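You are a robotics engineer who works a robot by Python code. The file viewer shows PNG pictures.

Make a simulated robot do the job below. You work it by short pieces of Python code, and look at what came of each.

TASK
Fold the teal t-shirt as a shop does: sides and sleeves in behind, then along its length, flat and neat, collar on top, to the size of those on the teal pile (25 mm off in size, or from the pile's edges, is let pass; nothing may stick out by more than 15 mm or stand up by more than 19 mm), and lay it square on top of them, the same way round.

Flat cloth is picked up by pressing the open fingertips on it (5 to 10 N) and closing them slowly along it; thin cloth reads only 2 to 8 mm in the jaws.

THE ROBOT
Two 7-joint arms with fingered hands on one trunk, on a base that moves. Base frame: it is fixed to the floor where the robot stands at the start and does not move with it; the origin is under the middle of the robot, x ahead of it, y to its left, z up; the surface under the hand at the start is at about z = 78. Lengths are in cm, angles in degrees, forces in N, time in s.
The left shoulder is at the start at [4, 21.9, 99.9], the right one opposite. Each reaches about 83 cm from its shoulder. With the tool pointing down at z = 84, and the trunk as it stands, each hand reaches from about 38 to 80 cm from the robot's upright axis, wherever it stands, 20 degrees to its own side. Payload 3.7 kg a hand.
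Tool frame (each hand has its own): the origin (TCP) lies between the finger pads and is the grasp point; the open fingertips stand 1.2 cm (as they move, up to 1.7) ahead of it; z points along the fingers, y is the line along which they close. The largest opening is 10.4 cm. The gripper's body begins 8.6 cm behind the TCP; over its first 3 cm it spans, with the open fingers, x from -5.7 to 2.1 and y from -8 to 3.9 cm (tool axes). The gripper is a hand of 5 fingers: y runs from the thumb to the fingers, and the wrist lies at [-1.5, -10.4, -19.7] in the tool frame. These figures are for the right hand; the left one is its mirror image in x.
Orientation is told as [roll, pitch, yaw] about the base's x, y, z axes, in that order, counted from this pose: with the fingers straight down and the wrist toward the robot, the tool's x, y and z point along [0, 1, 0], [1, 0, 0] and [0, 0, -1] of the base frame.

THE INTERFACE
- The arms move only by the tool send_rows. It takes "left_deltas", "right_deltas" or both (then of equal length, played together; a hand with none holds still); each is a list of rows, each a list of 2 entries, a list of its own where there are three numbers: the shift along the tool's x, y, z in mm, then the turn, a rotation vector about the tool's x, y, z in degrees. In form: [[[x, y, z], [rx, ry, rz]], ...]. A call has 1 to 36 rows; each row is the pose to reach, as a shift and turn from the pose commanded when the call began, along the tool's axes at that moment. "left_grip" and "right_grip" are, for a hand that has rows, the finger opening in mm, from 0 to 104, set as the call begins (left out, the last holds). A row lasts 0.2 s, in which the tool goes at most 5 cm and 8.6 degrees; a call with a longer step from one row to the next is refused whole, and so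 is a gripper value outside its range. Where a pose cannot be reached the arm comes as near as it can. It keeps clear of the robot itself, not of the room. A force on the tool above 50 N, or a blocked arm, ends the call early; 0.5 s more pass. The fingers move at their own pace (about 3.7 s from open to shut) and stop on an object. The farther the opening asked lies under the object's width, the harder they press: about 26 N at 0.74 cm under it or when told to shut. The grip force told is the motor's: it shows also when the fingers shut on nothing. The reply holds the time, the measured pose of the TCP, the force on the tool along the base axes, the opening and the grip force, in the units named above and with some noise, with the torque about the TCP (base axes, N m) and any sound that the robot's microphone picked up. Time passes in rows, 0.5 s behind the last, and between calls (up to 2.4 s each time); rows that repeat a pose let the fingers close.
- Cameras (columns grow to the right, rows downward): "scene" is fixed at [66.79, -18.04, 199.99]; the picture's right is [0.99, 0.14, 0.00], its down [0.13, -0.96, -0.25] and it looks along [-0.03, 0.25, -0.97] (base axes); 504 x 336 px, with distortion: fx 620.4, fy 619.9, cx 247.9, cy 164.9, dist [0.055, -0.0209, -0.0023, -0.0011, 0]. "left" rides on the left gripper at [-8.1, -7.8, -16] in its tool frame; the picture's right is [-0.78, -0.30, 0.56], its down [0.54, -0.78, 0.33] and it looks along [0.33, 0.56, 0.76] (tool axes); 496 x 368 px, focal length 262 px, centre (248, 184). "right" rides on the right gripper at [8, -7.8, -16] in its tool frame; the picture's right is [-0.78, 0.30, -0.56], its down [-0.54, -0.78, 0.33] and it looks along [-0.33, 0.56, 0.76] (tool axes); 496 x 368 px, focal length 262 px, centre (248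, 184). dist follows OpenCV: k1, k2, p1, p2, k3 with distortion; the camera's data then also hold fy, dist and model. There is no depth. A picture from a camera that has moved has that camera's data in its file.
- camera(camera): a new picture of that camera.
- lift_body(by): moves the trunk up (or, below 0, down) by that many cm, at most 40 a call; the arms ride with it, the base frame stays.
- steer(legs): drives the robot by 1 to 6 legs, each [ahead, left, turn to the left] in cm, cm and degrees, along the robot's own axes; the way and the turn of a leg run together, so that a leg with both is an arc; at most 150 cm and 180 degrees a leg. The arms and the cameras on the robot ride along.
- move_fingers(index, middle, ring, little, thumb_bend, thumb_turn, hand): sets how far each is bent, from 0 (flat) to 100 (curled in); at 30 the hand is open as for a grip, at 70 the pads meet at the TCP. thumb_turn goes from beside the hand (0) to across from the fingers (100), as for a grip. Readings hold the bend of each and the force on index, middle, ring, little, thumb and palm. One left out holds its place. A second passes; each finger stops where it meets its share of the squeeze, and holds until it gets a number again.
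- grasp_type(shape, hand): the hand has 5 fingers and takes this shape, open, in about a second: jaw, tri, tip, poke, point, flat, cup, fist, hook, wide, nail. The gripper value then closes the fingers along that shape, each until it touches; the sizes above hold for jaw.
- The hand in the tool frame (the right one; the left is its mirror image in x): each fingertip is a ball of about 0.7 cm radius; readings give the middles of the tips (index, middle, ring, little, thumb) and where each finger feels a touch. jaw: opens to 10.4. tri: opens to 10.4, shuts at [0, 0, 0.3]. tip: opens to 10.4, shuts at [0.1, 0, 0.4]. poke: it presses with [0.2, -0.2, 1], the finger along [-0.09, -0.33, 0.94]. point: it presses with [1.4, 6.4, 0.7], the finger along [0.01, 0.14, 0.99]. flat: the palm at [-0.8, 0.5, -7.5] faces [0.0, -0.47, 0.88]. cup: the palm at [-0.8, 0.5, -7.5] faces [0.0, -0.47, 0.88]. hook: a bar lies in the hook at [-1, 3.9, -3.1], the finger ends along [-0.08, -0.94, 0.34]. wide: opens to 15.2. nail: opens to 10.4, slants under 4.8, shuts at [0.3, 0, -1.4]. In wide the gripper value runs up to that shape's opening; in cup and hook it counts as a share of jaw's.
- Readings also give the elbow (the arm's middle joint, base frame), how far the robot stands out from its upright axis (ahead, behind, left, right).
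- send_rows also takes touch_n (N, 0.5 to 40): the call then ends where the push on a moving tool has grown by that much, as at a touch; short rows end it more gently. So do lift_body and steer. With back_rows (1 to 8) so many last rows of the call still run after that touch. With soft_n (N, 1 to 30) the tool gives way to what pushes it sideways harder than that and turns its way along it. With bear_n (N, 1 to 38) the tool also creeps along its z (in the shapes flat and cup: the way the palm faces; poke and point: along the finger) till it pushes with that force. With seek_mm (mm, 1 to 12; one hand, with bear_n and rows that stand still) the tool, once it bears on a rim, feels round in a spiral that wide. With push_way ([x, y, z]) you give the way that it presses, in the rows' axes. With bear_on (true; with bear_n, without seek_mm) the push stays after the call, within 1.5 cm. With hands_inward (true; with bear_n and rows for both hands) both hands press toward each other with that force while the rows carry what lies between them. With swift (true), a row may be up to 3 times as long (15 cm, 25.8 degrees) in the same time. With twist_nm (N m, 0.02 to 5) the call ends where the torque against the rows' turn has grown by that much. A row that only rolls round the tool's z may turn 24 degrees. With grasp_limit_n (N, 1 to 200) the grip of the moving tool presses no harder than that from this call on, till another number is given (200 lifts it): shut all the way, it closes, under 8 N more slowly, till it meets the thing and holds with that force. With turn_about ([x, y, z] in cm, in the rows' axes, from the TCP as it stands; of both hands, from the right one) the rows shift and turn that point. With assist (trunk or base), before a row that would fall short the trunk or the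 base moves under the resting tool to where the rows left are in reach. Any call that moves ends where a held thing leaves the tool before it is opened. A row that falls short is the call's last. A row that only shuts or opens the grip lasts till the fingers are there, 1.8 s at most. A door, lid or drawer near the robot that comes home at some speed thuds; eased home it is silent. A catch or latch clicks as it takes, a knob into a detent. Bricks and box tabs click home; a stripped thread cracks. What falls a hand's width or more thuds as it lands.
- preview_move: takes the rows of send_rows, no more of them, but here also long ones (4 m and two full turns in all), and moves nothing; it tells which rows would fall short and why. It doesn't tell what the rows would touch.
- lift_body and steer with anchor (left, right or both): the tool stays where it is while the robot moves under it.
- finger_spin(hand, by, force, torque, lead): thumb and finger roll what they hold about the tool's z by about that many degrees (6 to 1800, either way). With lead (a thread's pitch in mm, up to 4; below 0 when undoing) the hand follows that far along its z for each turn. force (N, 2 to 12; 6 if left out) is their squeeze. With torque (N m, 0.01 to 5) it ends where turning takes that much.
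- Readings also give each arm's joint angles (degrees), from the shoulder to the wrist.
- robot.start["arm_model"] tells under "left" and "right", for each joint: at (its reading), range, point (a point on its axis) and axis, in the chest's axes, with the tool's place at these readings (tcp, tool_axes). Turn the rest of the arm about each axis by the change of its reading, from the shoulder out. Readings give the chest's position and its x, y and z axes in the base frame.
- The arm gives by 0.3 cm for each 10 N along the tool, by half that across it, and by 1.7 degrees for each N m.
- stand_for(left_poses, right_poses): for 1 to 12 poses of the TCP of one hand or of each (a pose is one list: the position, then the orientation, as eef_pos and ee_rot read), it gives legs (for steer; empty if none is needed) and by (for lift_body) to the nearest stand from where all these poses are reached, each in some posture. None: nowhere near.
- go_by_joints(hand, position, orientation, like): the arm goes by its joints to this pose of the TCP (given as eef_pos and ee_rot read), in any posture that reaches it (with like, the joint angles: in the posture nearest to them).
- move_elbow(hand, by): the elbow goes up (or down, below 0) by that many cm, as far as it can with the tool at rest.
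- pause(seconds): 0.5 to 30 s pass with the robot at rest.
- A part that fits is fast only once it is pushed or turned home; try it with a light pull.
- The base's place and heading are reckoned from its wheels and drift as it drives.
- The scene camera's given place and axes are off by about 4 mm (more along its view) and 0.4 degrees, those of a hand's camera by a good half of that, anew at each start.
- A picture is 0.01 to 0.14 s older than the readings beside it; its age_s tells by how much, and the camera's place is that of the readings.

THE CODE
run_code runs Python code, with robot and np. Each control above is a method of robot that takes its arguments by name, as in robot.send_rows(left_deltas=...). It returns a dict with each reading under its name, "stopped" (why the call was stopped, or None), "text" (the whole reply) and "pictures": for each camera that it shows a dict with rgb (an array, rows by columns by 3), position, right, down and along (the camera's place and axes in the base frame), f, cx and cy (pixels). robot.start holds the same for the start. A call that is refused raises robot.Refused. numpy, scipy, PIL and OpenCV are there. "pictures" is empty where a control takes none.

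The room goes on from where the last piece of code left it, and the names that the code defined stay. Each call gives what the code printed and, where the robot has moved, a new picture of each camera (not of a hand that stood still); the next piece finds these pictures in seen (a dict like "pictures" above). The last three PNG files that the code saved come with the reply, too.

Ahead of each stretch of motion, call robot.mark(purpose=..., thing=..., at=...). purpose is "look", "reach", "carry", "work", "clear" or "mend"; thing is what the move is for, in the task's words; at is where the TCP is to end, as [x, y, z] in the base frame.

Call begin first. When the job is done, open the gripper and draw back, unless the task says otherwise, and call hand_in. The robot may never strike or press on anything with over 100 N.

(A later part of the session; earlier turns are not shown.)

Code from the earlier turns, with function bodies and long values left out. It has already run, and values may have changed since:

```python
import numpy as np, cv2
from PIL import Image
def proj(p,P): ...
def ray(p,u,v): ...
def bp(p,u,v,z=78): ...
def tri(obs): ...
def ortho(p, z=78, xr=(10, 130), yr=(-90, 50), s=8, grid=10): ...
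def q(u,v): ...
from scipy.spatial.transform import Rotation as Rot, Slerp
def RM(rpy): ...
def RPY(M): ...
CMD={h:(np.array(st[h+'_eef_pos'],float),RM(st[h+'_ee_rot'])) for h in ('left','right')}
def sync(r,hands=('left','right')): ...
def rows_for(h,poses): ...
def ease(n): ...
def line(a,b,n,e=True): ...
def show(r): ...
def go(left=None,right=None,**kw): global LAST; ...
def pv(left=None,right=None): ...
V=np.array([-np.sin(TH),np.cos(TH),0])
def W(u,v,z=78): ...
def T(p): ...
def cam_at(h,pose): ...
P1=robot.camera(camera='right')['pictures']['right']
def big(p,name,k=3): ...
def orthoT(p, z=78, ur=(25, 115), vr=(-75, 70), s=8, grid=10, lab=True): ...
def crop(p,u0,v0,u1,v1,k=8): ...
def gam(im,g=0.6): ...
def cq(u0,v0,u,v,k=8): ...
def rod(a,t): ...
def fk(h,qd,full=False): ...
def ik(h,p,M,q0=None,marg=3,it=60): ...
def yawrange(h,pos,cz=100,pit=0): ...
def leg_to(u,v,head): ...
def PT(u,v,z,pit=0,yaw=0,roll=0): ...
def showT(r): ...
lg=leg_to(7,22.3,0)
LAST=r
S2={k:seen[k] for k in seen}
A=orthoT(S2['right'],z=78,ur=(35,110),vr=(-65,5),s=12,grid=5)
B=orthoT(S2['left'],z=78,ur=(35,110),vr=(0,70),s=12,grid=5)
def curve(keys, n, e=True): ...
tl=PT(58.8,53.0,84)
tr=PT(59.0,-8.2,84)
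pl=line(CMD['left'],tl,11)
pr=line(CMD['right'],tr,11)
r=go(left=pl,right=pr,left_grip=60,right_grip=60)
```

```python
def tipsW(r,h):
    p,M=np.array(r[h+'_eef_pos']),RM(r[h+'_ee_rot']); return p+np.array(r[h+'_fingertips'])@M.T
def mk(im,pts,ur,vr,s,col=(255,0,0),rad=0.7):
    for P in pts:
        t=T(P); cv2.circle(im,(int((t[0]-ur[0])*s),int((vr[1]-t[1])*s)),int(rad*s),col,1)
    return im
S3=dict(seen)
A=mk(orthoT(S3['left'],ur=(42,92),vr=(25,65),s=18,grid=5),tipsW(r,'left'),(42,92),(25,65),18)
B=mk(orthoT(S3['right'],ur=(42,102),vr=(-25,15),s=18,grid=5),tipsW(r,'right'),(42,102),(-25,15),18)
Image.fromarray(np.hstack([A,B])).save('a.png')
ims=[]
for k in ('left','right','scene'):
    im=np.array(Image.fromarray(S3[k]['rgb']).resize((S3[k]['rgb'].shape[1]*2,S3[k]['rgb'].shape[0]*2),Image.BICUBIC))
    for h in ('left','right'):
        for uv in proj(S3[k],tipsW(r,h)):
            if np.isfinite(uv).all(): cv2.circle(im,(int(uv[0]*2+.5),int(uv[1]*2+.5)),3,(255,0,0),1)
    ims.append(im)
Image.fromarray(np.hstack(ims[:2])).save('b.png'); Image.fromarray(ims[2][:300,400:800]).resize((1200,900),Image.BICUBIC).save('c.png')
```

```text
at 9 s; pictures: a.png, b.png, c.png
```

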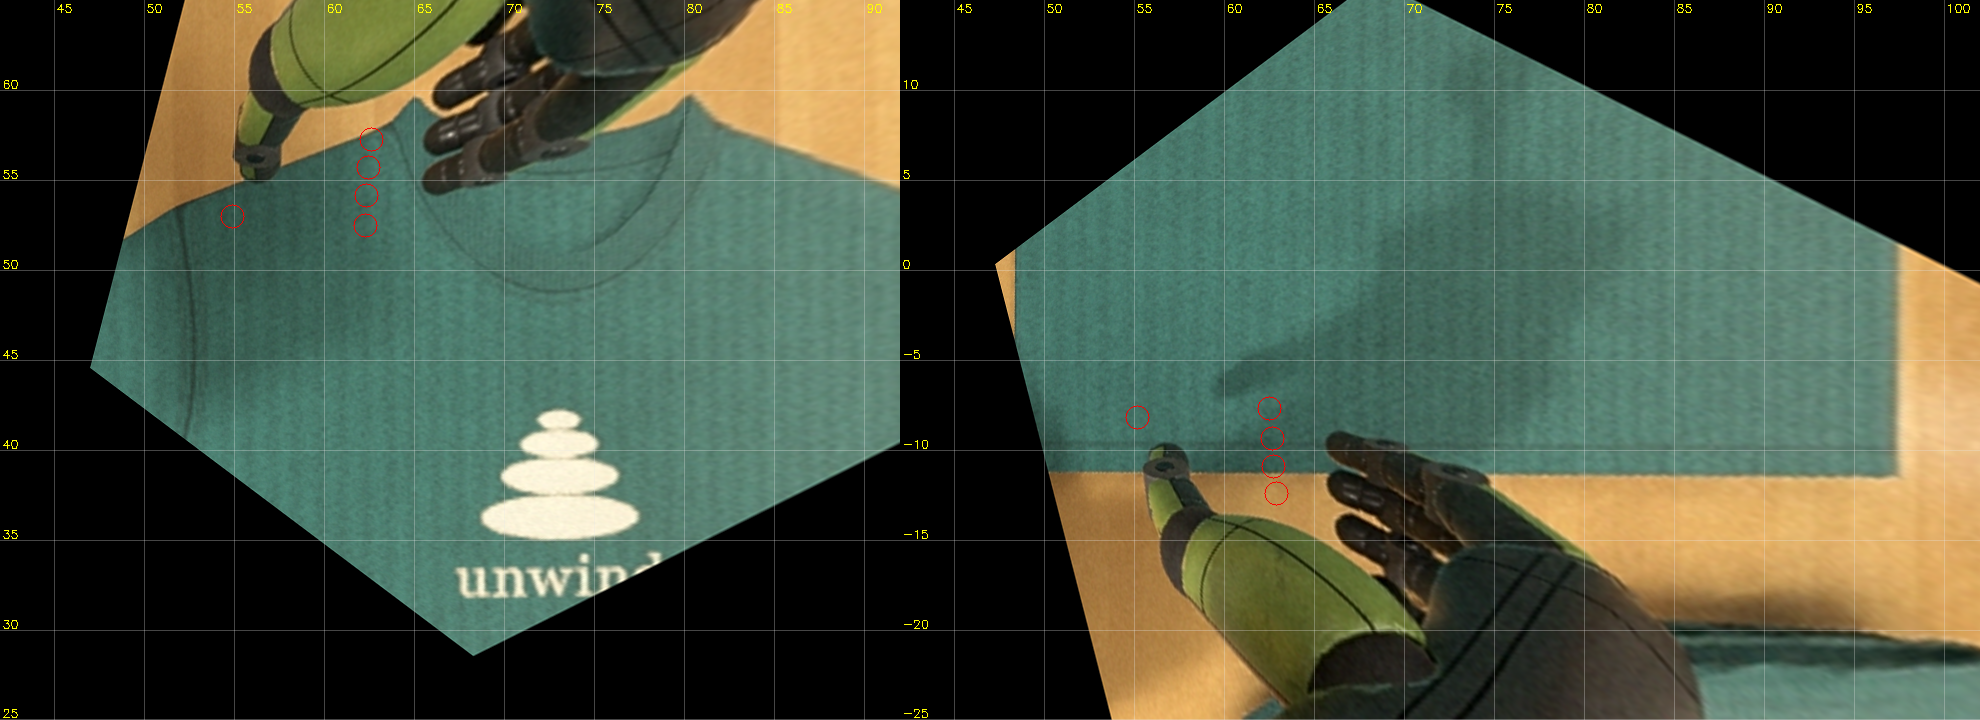

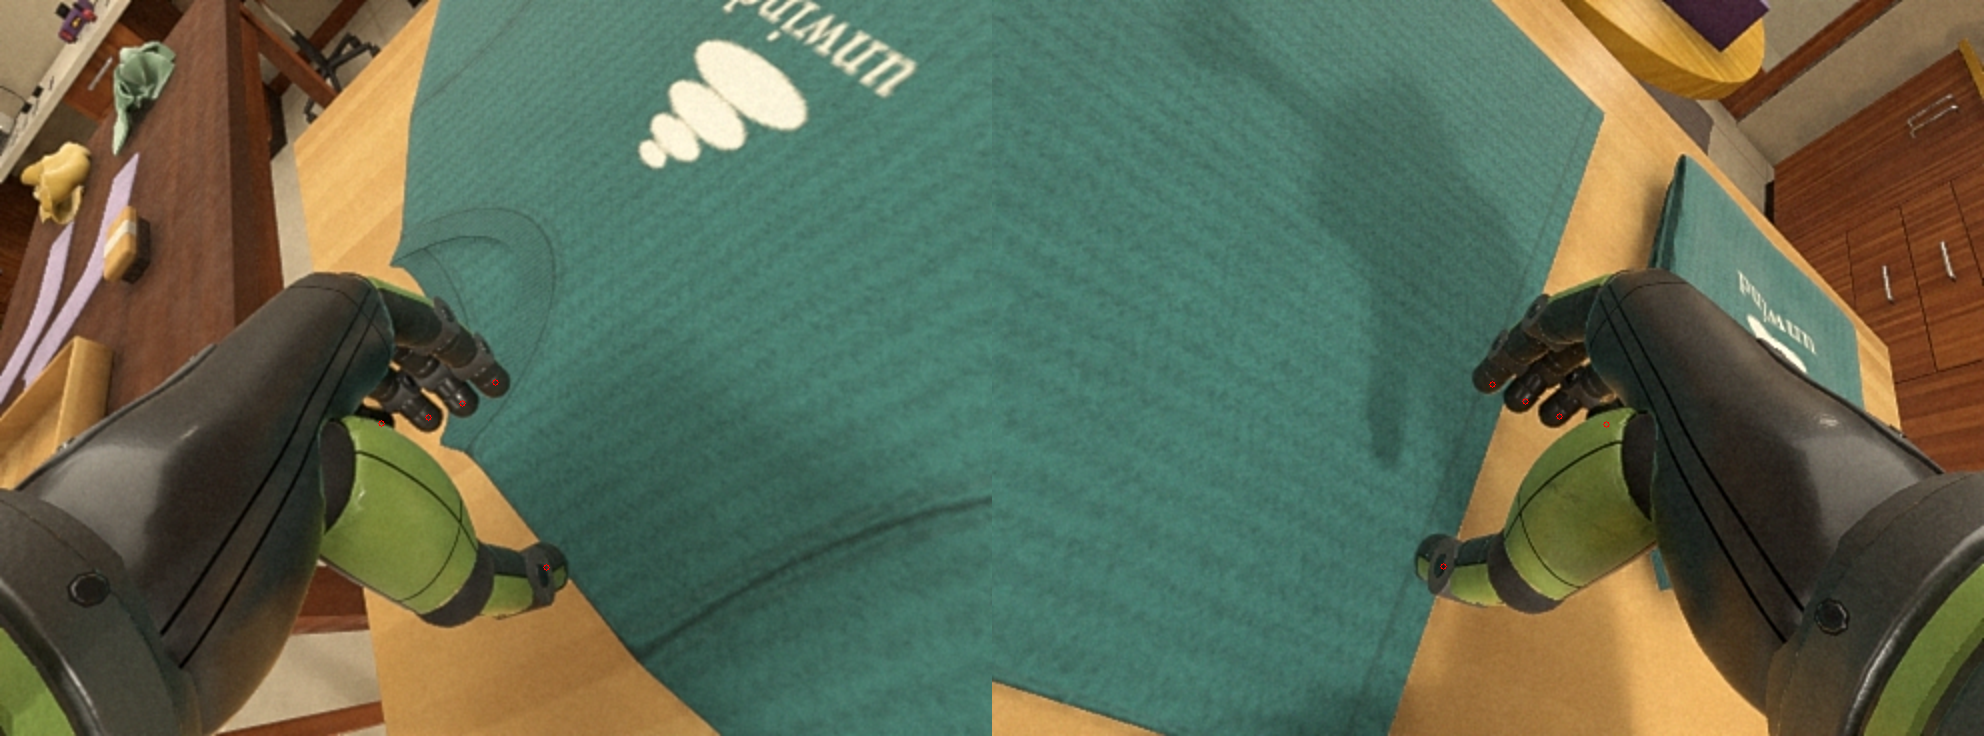

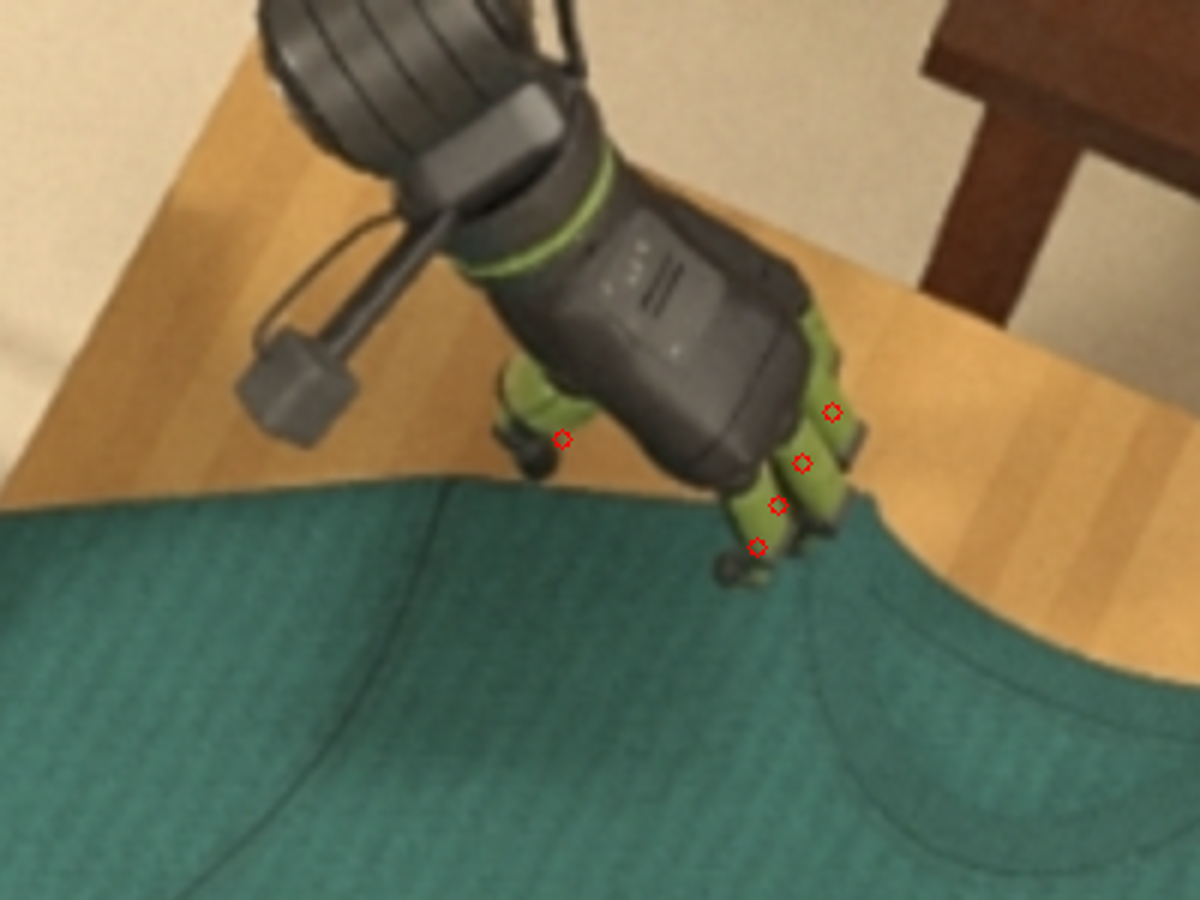

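```python
tl=PT(59.1,52.6,80.1,-1); tr=PT(59.2,-8.0,80.1,-1)
r=go(left=line(CMD['left'],tl,4),right=line(CMD['right'],tr,4))
r=go(left=[CMD['left']]*7,right=[CMD['right']]*7,bear_n=7); showT(r); print(r['text'])
```

```text
t 12.1 stopped None
left [58.99 52.6  79.06] [-0.1 -0.8  0. ] F [ 0.4 -0.2  7.5] gap 5.92 gf 0.0 ff [0.0, 0.1, 0.0, 0.0, 0.1, 0.1] q [71.5, 66.5, -69.7, 110.1, 57.9, -68.0, 46.4] elb [25. 72. 96.]
right [59.22 -8.05 79.22] [ 0.  -0.8  0. ] F [ 0.3 -0.2  9. ] gap 6.16 gf 0.1 ff [0.0, 0.0, 0.0, 0.0, 0.0, 0.1] q [113.4, 62.7, -121.6, 109.1, -115.1, 51.5, -123.2] elb [ 26. -27. 105.]
base [ 7.2 22.7] -0.4 chest [ 7.2 22.2 99.9] out [59.0, 42.0, 57.0, 57.0]
time: 12.1
left_eef_pos: [72.9, 30.53, 79.06]
left_ee_rot: [-0.1, -0.8, -19.0]
left_wrist_force: [0.3, -0.3, 7.5]
left_mean force: [0.55, -0.22, 2.95]
left_ft_torque: [0.1, 0.29, 0.0]
left_finger_gap: 5.92
left_grasp_force: 0.0
left_shape: jaw
left_bend: [47.0, 47.0, 47.0, 47.0, 48.0, 100.0]
left_finger forces: [0.0, 0.1, 0.0, 0.0, 0.1, 0.1]
left_fingertips: [[-0.61, 3.71, 0.44], [1.1, 3.68, 0.37], [2.69, 3.79, -0.01], [4.2, 4.0, -1.26], [-0.05, -3.76, 0.29]]
left_joint angles: [71.5, 66.5, -69.7, 110.1, 57.9, -68.0, 46.4]
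left_elbow: [47.5, 60.1, 96.01]
right_eef_pos: [53.37, -26.89, 79.22]
right_ee_rot: [0.0, -0.8, -19.0]
right_wrist_force: [0.2, -0.3, 9.0]
right_mean force: [-0.03, -0.32, 3.96]
right_ft_torque: [0.09, 0.26, -0.01]
right_finger_gap: 6.16
right_grasp_force: 0.1
right_shape: jaw
right_bend: [47.0, 47.0, 47.0, 47.0, 45.0, 100.0]
right_finger forces: [0.0, 0.0, 0.0, 0.0, 0.0, 0.1]
right_fingertips: [[0.59, 3.67, 0.41], [-1.12, 3.71, 0.38], [-2.69, 3.79, 0.0], [-4.2, 3.94, -1.26], [0.02, -3.77, 0.29]]
right_joint angles: [113.4, 62.7, -121.6, 109.1, -115.1, 51.5, -123.2]
right_elbow: [15.7, -34.3, 105.41]
left joints allow a turn about the tool's z of: [190.0, -140.0]
right joints allow a turn about the tool's z of: [320.0, -20.0]
trunk travel left (down, up): [-23.6, 23.5]
robot x, y, heading: [14.17, 19.13, -19.4]
stands out: [59.0, 42.0, 57.0, 57.0]
chest position: [14.02, 18.61, 99.88]
chest axes: [[0.9433, -0.3318, 0.0003], [0.3318, 0.9433, -0.0002], [-0.0002, 0.0003, 1.0]]
at 12 s; pictures: scene, right, left
```

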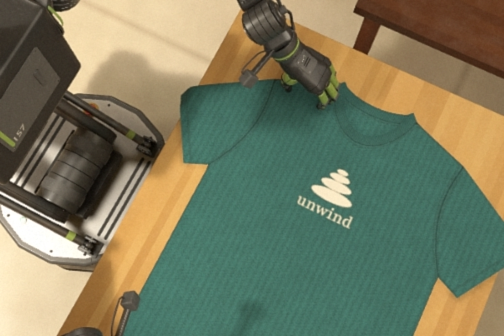

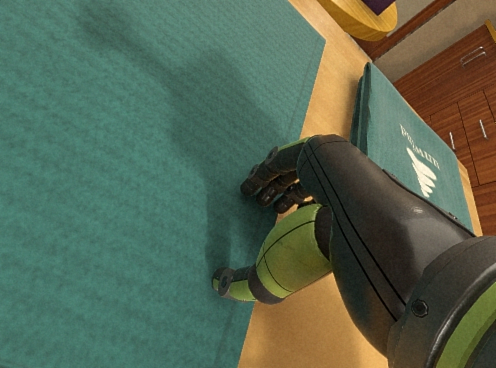

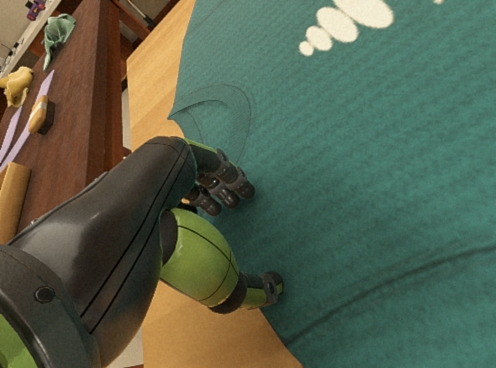

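```python
def rel(h,dp=(0,0,0),pit=0):
    p,M=CMD[h]; return (p+W(*dp),Rot.from_rotvec(V*np.radians(pit)).as_matrix()@M)
def cop(r):
    for h in ('left','right'):
        F=T(r[h+'_wrist_force']); t=T(r[h+'_ft_torque']); print(h,'cop u,v',round(-100*t[1]/F[2],1),round(100*t[0]/F[2],1),'Fz',F[2])
r=go(left=[rel('left',pit=1.0)]+[rel('left',pit=2.0)]*3,right=[rel('right',pit=0.9)]+[rel('right',pit=1.7)]*3,bear_n=7); showT(r); cop(r)
```

```text
t 13.4 stopped None
left [59.04 52.54 79.07] [-0.1  0.4  0. ] F [ 1.2 -0.1  5.2] gap 4.86 gf 3.3 ff [0.1, 0.0, 0.0, 0.1, 0.0, 0.1] q [72.0, 65.8, -69.6, 109.1, 59.1, -69.1, 45.5] elb [26. 72. 96.]
right [59.31 -8.01 79.17] [-0.1  0.2  0. ] F [0.3 0.1 6.8] gap 5.06 gf 1.6 ff [0.0, 0.0, 0.0, 0.0, 0.1, 0.1] q [113.3, 62.0, -121.5, 108.1, -113.5, 51.8, -124.3] elb [ 26. -27. 105.]
base [ 7.2 22.7] -0.4 chest [ 7.2 22.2 99.9] out [59.0, 42.0, 57.0, 57.0]
left cop u,v 1.0 -0.5 Fz 5.2
right cop u,v -0.1 -0.2 Fz 6.8
at 14 s; pictures: scene, right, left
```

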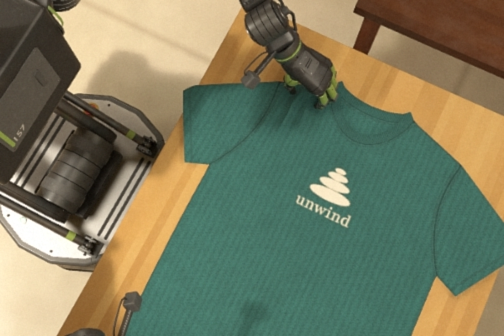

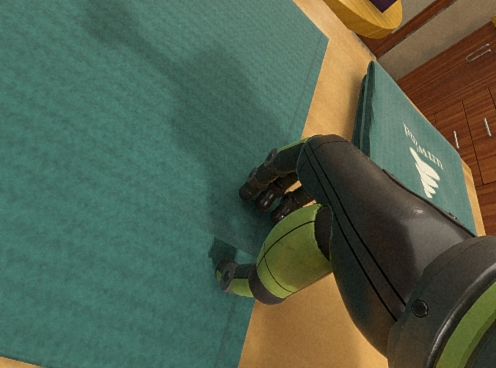

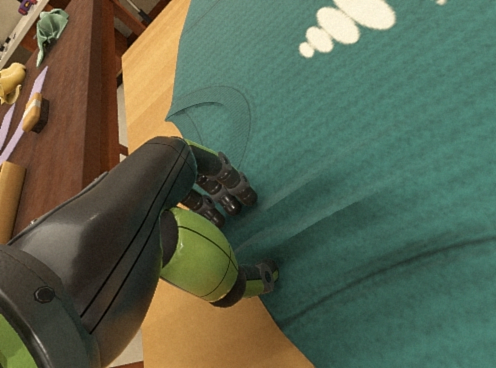

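```python
r=go(left=[CMD['left']]*11,right=[CMD['right']]*11,bear_n=7,left_grip=0,right_grip=0); showT(r); cop(r); print(r['left_fingertips'],r['right_fingertips'])
```

```text
t 17.7 stopped None
left [59.02 52.53 79.11] [-0.2  0.3  0. ] F [1.6 0.2 7.4] gap 0.52 gf 25.7 ff [0.0, 0.0, 0.0, 0.0, 0.0, 0.0] q [71.9, 65.8, -69.5, 109.1, 59.1, -69.0, 45.5] elb [26. 72. 96.]
right [59.28 -8.08 79.25] [0. 0. 0.] F [-0.6 -1.5  8.2] gap 0.56 gf 25.9 ff [0.0, 0.1, 0.0, 0.0, 0.0, 0.0] q [113.3, 62.2, -121.4, 108.2, -113.7, 51.8, -124.2] elb [ 26. -27. 105.]
base [ 7.2 22.7] -0.4 chest [ 7.2 22.1 99.9] out [57.0, 42.0, 57.0, 57.0]
left cop u,v 0.6 -0.2 Fz 7.4
right cop u,v 1.5 0.6 Fz 8.2
[[-0.36, 1.21, 0.44], [1.13, 0.95, 0.37], [2.82, 0.62, 0.07], [4.33, 0.59, -1.23], [-0.13, -0.3, 0.05]] [[0.7, 1.28, 0.5], [-1.2, 1.03, 0.41], [-2.68, 0.58, 0.15], [-4.2, 0.68, -1.14], [0.23, -0.01, -0.15]]
at 18 s; pictures: scene, right, left
```

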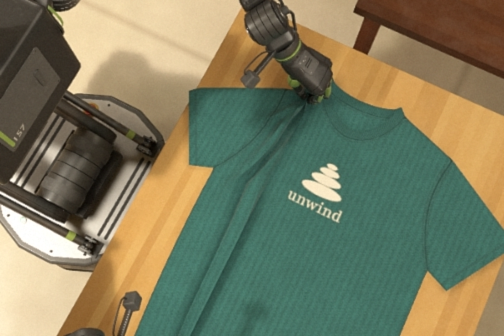

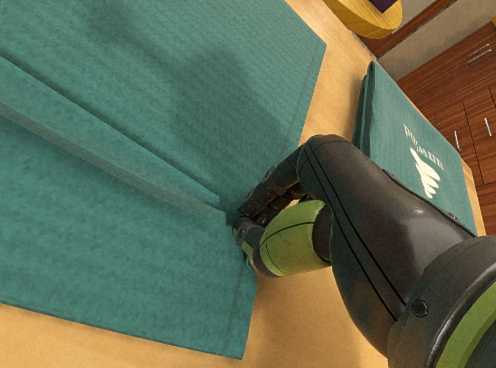

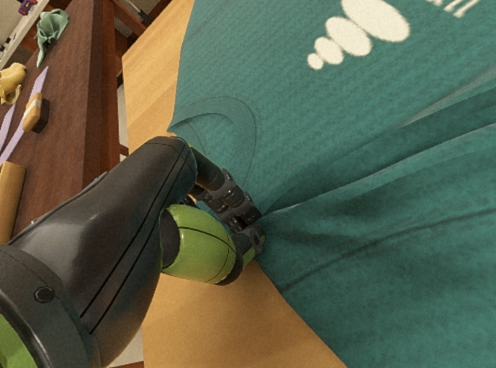

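```python
S4=dict(seen)
Image.fromarray(np.hstack([gam(crop(S4['left'],180,140,340,300,6)),gam(crop(S4['right'],160,140,320,300,6))])).save('a.png')
def so(p,ur=(35,115),vr=(-15,70),s=10,z=78):
    # scene picture in the arms' frame (measured offset taken out)
    pp=dict(p); pp['position']=p['position']+W(0.6,1.0,0); return orthoT(pp,z=z,ur=ur,vr=vr,s=s,grid=5)
Image.fromarray(np.hstack([so(S4['scene']),orthoT(S4['right'],ur=(35,115),vr=(-15,70),s=10,grid=5)])).save('b.png')
```

```text
at 18 s; pictures: a.png, b.png
```

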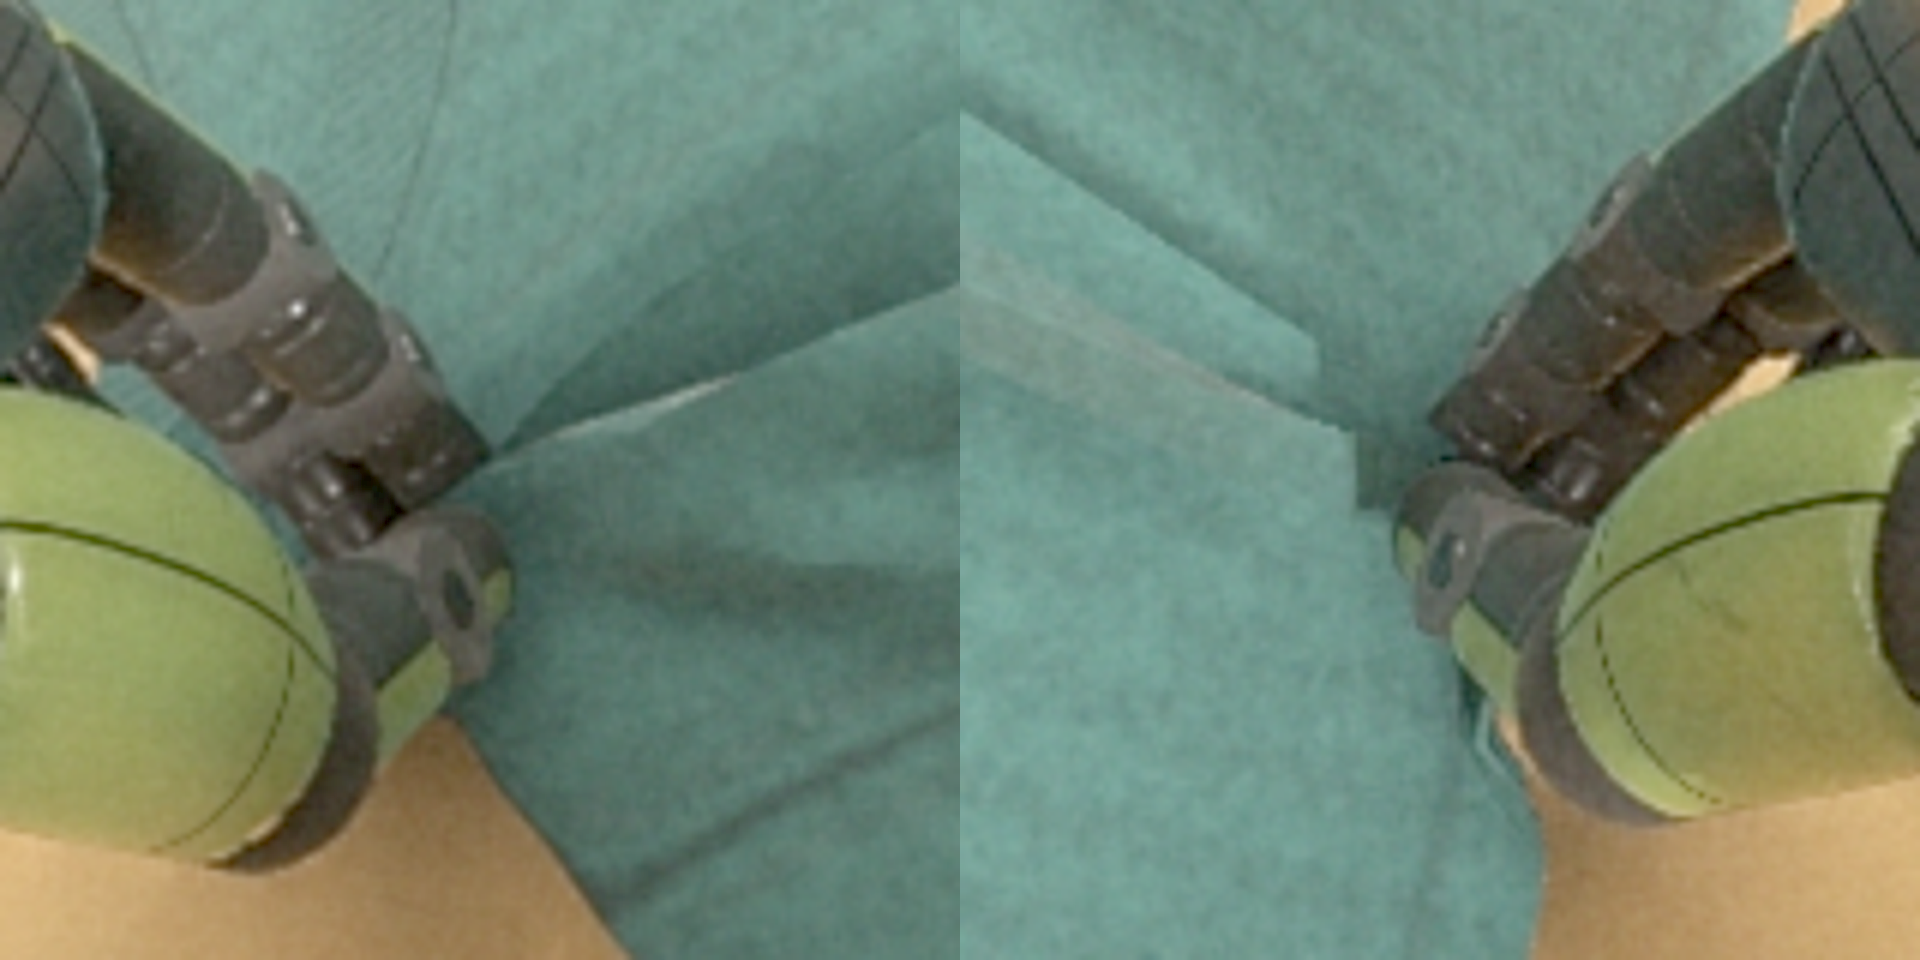

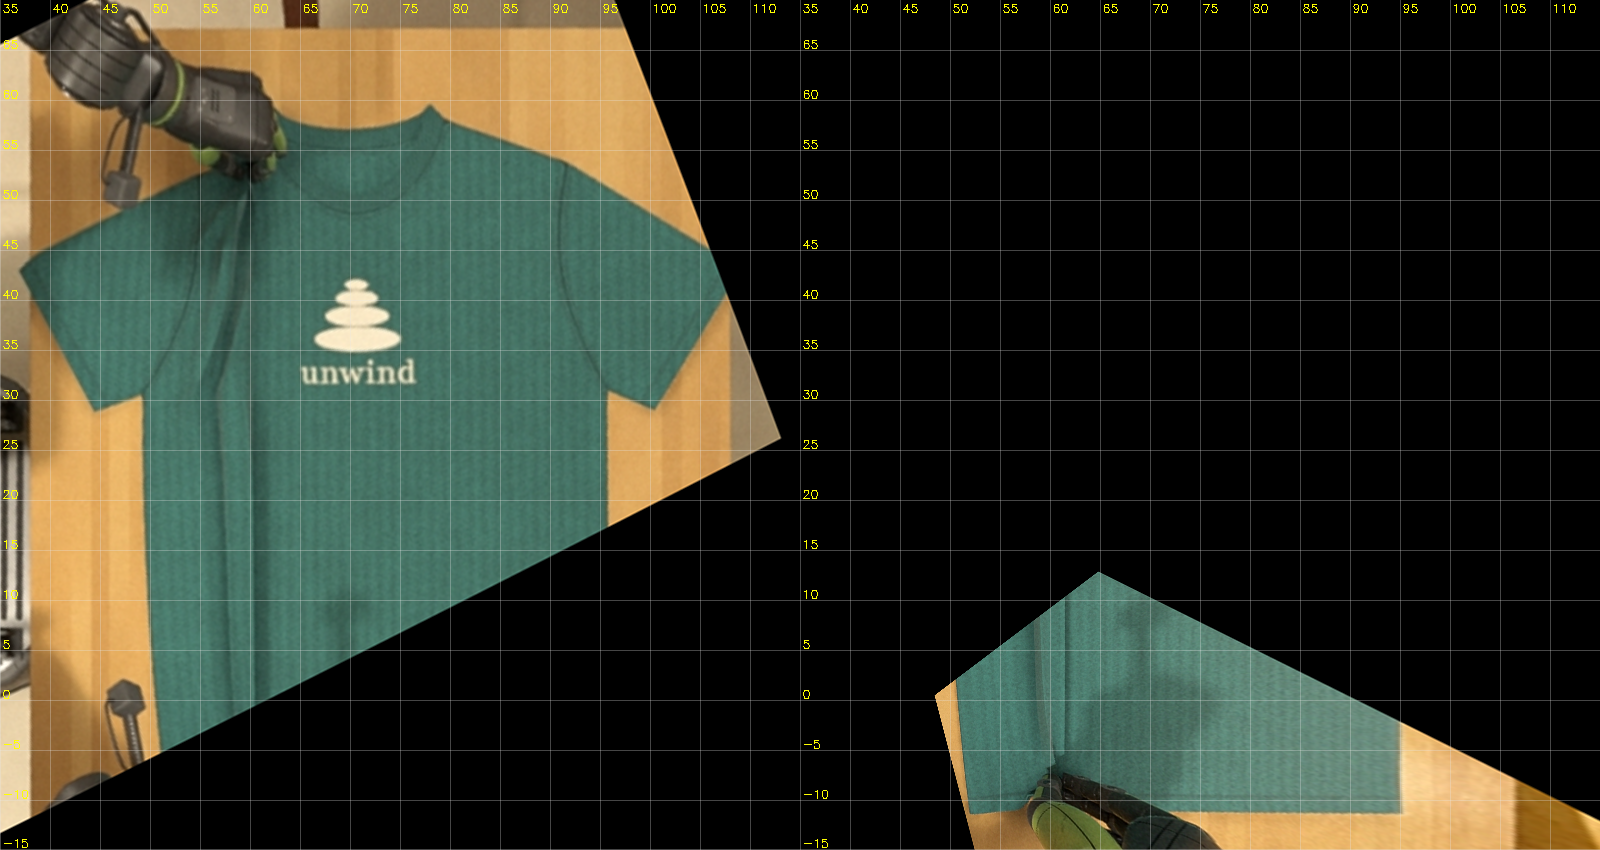

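```python
vl,vr=52.7,-8.2
def both(keys,n,vl,vr,e=True):
    return (curve([CMD['left']]+[PT(k[0],vl,k[1],k[2]) for k in keys],n,e),curve([CMD['right']]+[PT(k[0],vr,k[1],k[2]) for k in keys],n,e))
pl,pr=both([(60,84,0),(66,96,-5),(74,106.5,-10)],16,vl,vr)
pv(left=pl,right=pr)
robot.mark(purpose='work',thing='teal t-shirt, near side and sleeve',at=W(48,vl,80.5).round(1).tolist())
r=go(left=pl,right=pr); showT(r)
```

```text
every row is in reach
left fingertips at the last pose, as now bent (base frame): [[88.4, 24.9, 105.5], [88.5, 26.3, 105.6], [88.6, 28.2, 105.9], [88.9, 29.5, 107.1], [87.0, 25.6, 105.7]]
right fingertips at the last pose, as now bent (base frame): [[69.2, -31.2, 105.5], [67.8, -33.2, 105.5], [66.9, -34.6, 105.7], [66.4, -36.1, 107.0], [67.8, -31.5, 105.8]]
t 22.9 stopped None
left [ 74.29  52.71 105.82] [ 0.1 -9.6 -0.1] F [ 0.4 -0.5 -0.4] gap 0.16 gf 25.7 ff [0.0, 0.0, 0.1, 0.1, 0.1, 0.0] q [103.6, 36.0, -63.0, 57.4, 64.3, -81.0, 17.3] elb [ 37.  61. 107.]
right [ 74.22  -8.16 105.72] [-0.1 -9.2  0.1] F [-0.3  0.4 -0.7] gap 0.0 gf 26.3 ff [0.1, 0.1, 0.1, 0.1, 0.0, 0.1] q [123.2, 36.0, -106.4, 56.2, -85.1, 63.9, -159.7] elb [ 34. -17. 114.]
base [ 7.2 22.7] -0.4 chest [ 7.5 22.2 99.8] out [71.0, 42.0, 46.0, 46.0]
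at 23 s; pictures: scene, right, left
```

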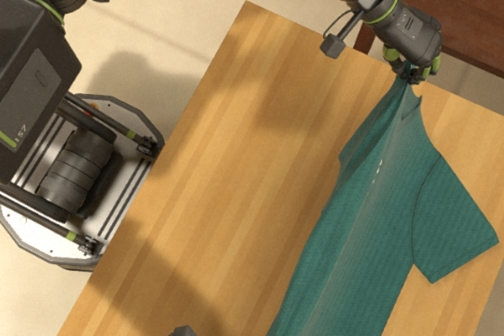

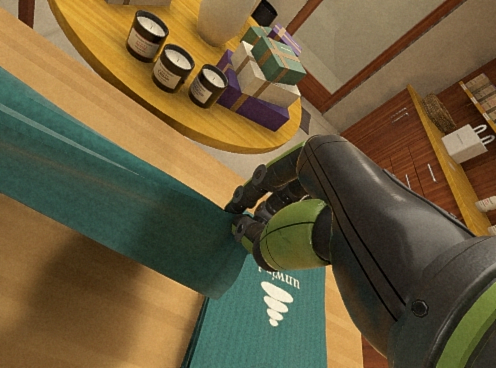

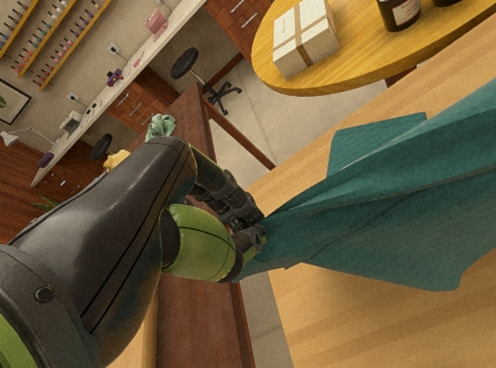

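```python
S5=dict(seen)
Image.fromarray(gam(crop(S5['scene'],240,30,504,336,4))).save('a.png')
Image.fromarray(gam(crop(S5['left'],200,60,496,330,4))).save('b.png')
Image.fromarray(gam(crop(S5['right'],0,50,300,368,4))).save('c.png')
def scn(p):
    pp=dict(p); pp['position']=p['position']+W(0.6,1.0,0); return pp
X,e=tri([(scn(S5['scene']),339,158),(S5['left'],458,288)]); print(T(X),e)
```

```text
[70.92599636 42.51002415 82.0790105 ] [array([-0.9, -0. ]), array([-1.7, -1.1])]
at 23 s; pictures: a.png, b.png, c.png
```

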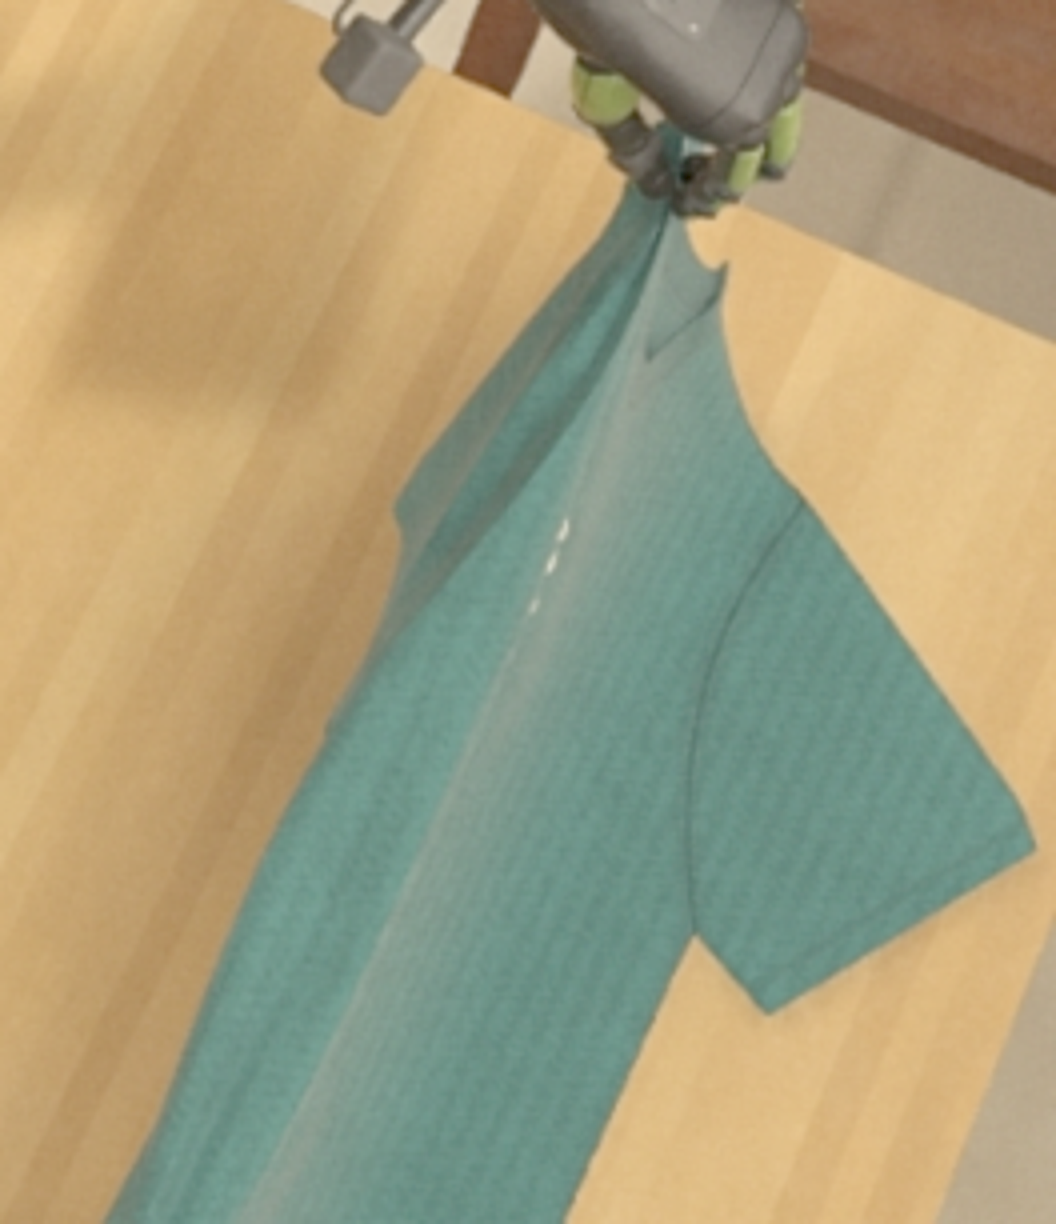

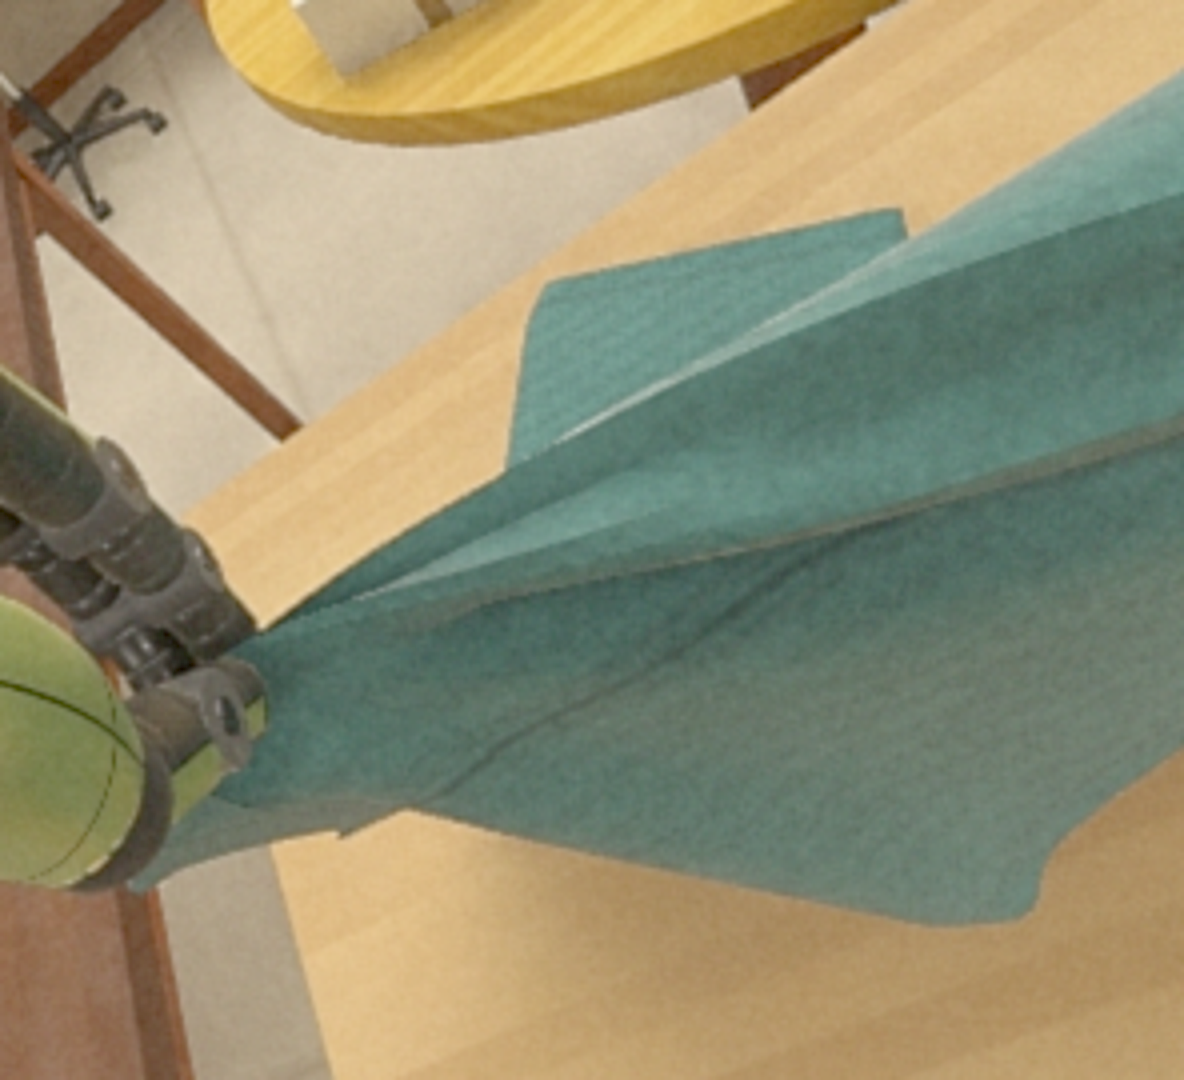

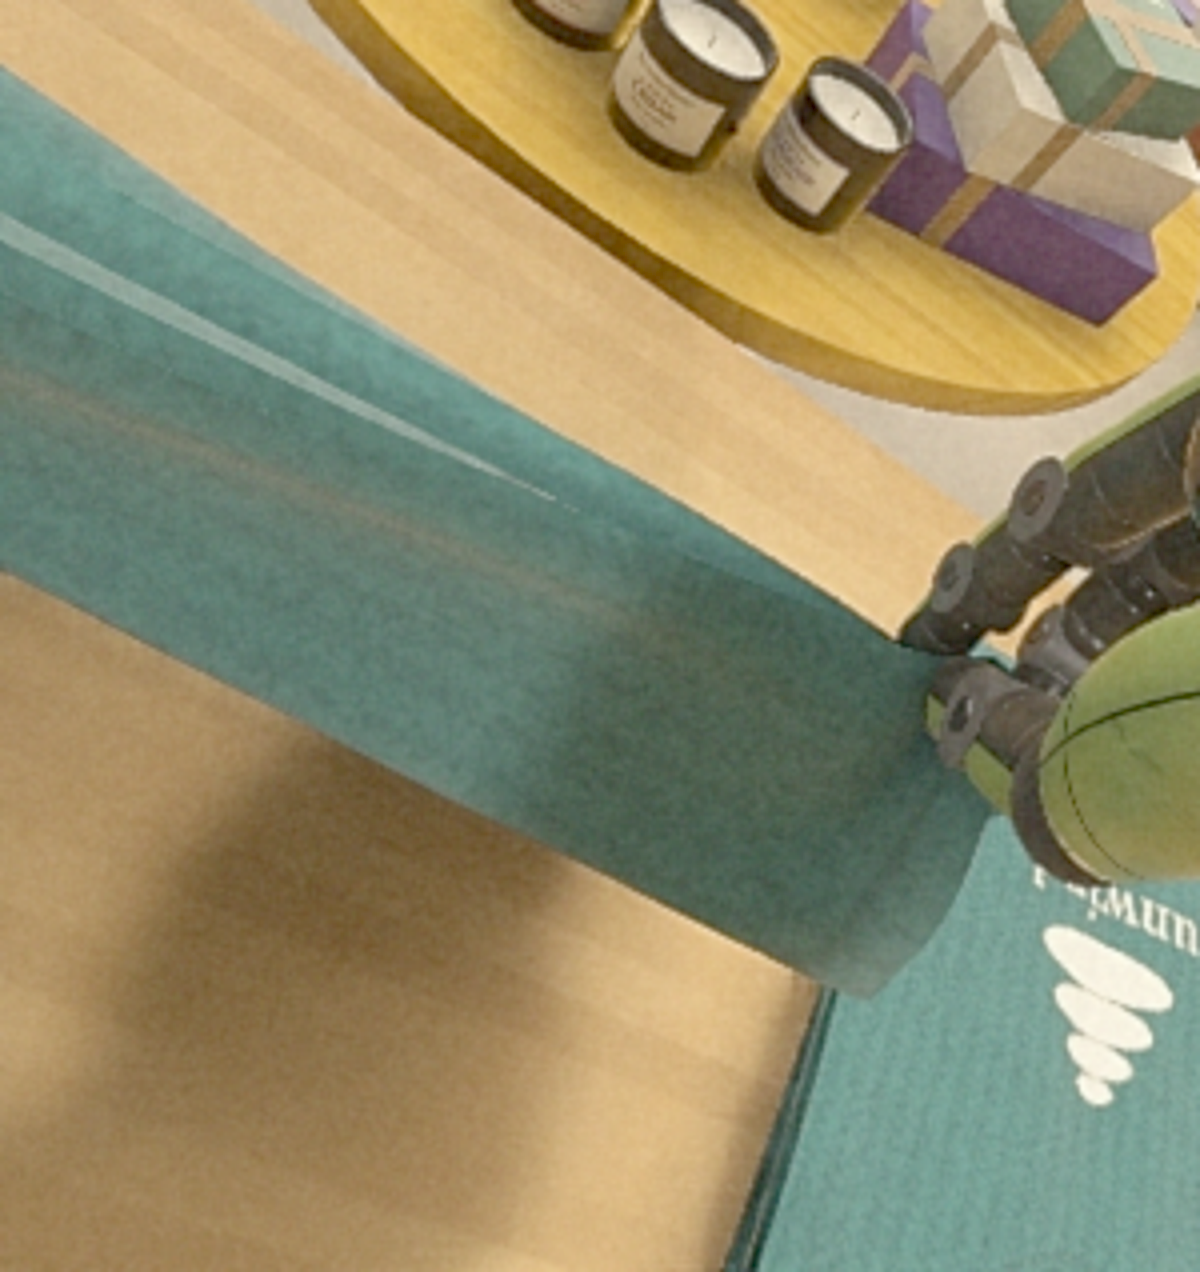

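```python
pl,pr=both([(73.2,102.6,-12),(68.3,99.5,-14),(57,89,-20),(52.3,85.4,-23),(47,80.8,-25)],24,vl,vr)
pv(left=pl,right=pr)
r=go(left=pl,right=pr); showT(r)
```

```text
left hand would fall short: row 22, 23, 24 (row 22: joint 4 at its end (1 is at the shoulder); short by 0.5 cm and 0.0 degrees; the last pose is in reach with the trunk moved by 5.0 cm; with assist the robot looks for a place from which the rows are in reach)
right hand would fall short: row 23, 24 (row 23: joint 4 at its end (1 is at the shoulder); short by 1.3 cm and 0.0 degrees; the last pose is in reach with the trunk moved by 5.0 cm; with assist the robot looks for a place from which the rows are in reach)
left fingertips at the last pose, as now bent (base frame): [[62.6, 33.8, 80.4], [62.8, 35.2, 80.3], [62.7, 37.2, 80.5], [62.8, 38.6, 81.7], [61.3, 34.5, 80.2]]
right fingertips at the last pose, as now bent (base frame): [[43.3, -22.4, 80.3], [42.0, -24.4, 80.2], [41.0, -25.6, 80.3], [40.1, -26.9, 81.6], [42.0, -22.8, 80.5]]
t 29.4 stopped None
left [48.96 52.86 82.08] [ -0.1 -23.5   0.1] F [0.5 0.1 0.5] gap 0.16 gf 25.7 ff [0.1, 0.0, 0.1, 0.0, 0.0, 0.1] q [59.3, 93.1, -70.8, 143.5, 22.7, -52.9, 77.0] elb [ 12.  76. 100.]
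right [48.59 -8.31 81.78] [  0.  -23.7   0. ] F [0.3 0.7 0.1] gap 0.0 gf 25.4 ff [0.0, 0.0, 0.0, 0.0, 0.1, 0.0] q [109.9, 92.2, -121.5, 143.8, -157.9, 54.1, -104.7] elb [ 12. -32.  99.]
base [ 7.2 22.7] -0.4 chest [ 7.2 22.1 99.9] out [45.0, 42.0, 60.0, 60.0]
at 30 s; pictures: scene, right, left
```

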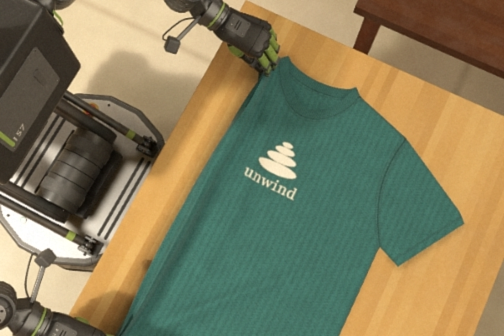

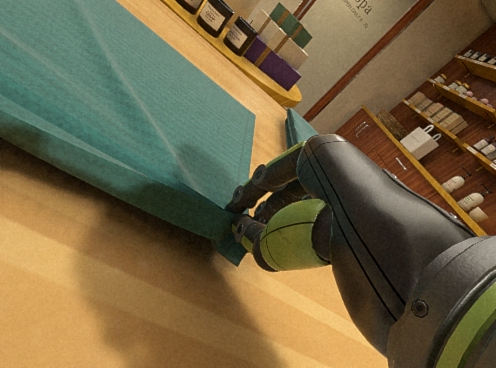

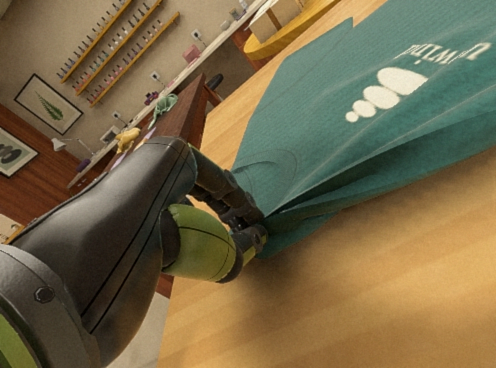

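```python
print(r['text'][:600]); sync(r)
S6=dict(seen)
Image.fromarray(gam(so(S6['scene'],s=12))).save('a.png')
Image.fromarray(gam(crop(S6['left'],200,60,496,330,4))).save('b.png')
Image.fromarray(gam(crop(S6['right'],0,0,330,300,4))).save('c.png')
x=robot.preview_move(left_deltas=[[[0,0,0],[0,0,0]]],right_deltas=[[[0,0,0],[0,0,0]]]); print(x['text']); print(tipsW(r,'left').round(1),tipsW(r,'right').round(1))
```

```text
time: 29.4
left_eef_pos: [63.5, 34.04, 82.08]
left_ee_rot: [-0.1, -23.5, -18.9]
left_wrist_force: [0.5, -0.1, 0.5]
left_ft_torque: [0.01, 0.15, -0.08]
left_finger_gap: 0.16
left_grasp_force: 25.7
left_shape: jaw
left_bend: [65.0, 69.0, 71.0, 72.0, 69.0, 100.0]
left_finger forces: [0.1, 0.0, 0.1, 0.0, 0.0, 0.1]
left_fingertips: [[-0.42, 1.1, 0.52], [0.99, 0.78, 0.48], [2.8, 0.24, 0.0], [4.26, 0.31, -1.2], [-0.2, -0.35, 0.15]]
left_joint angles: [59.3, 93.1, -70.8, 143.5, 22.7, -52.9, 77.0]
left_elbow: [36.1, 67.82, 100.5]
left hand out of reach, approached as far as the arm can: row 22 (row 22:
every row is in reach
left fingertips at the last pose, as now bent (base frame): [[64.5, 33.2, 82.0], [64.7, 34.6, 81.9], [64.6, 36.6, 82.1], [64.7, 38.0, 83.3], [63.2, 33.9, 81.8]]
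right fingertips at the last pose, as now bent (base frame): [[44.8, -22.9, 81.6], [43.5, -24.9, 81.6], [42.4, -26.2, 81.6], [41.6, -27.4, 83.0], [43.4, -23.3, 81.9]]
[[64.5 33.2 82. ]
 [64.7 34.7 81.9]
 [64.6 36.6 82.2]
 [64.7 38.1 83.3]
 [63.2 33.9 81.8]] [[ 44.8 -23.1  81.7]
 [ 43.5 -25.1  81.7]
 [ 42.6 -26.2  81.7]
 [ 41.7 -27.6  83.1]
 [ 43.5 -23.4  81.9]]
at 30 s; pictures: scene, a.png, b.png, c.png
```

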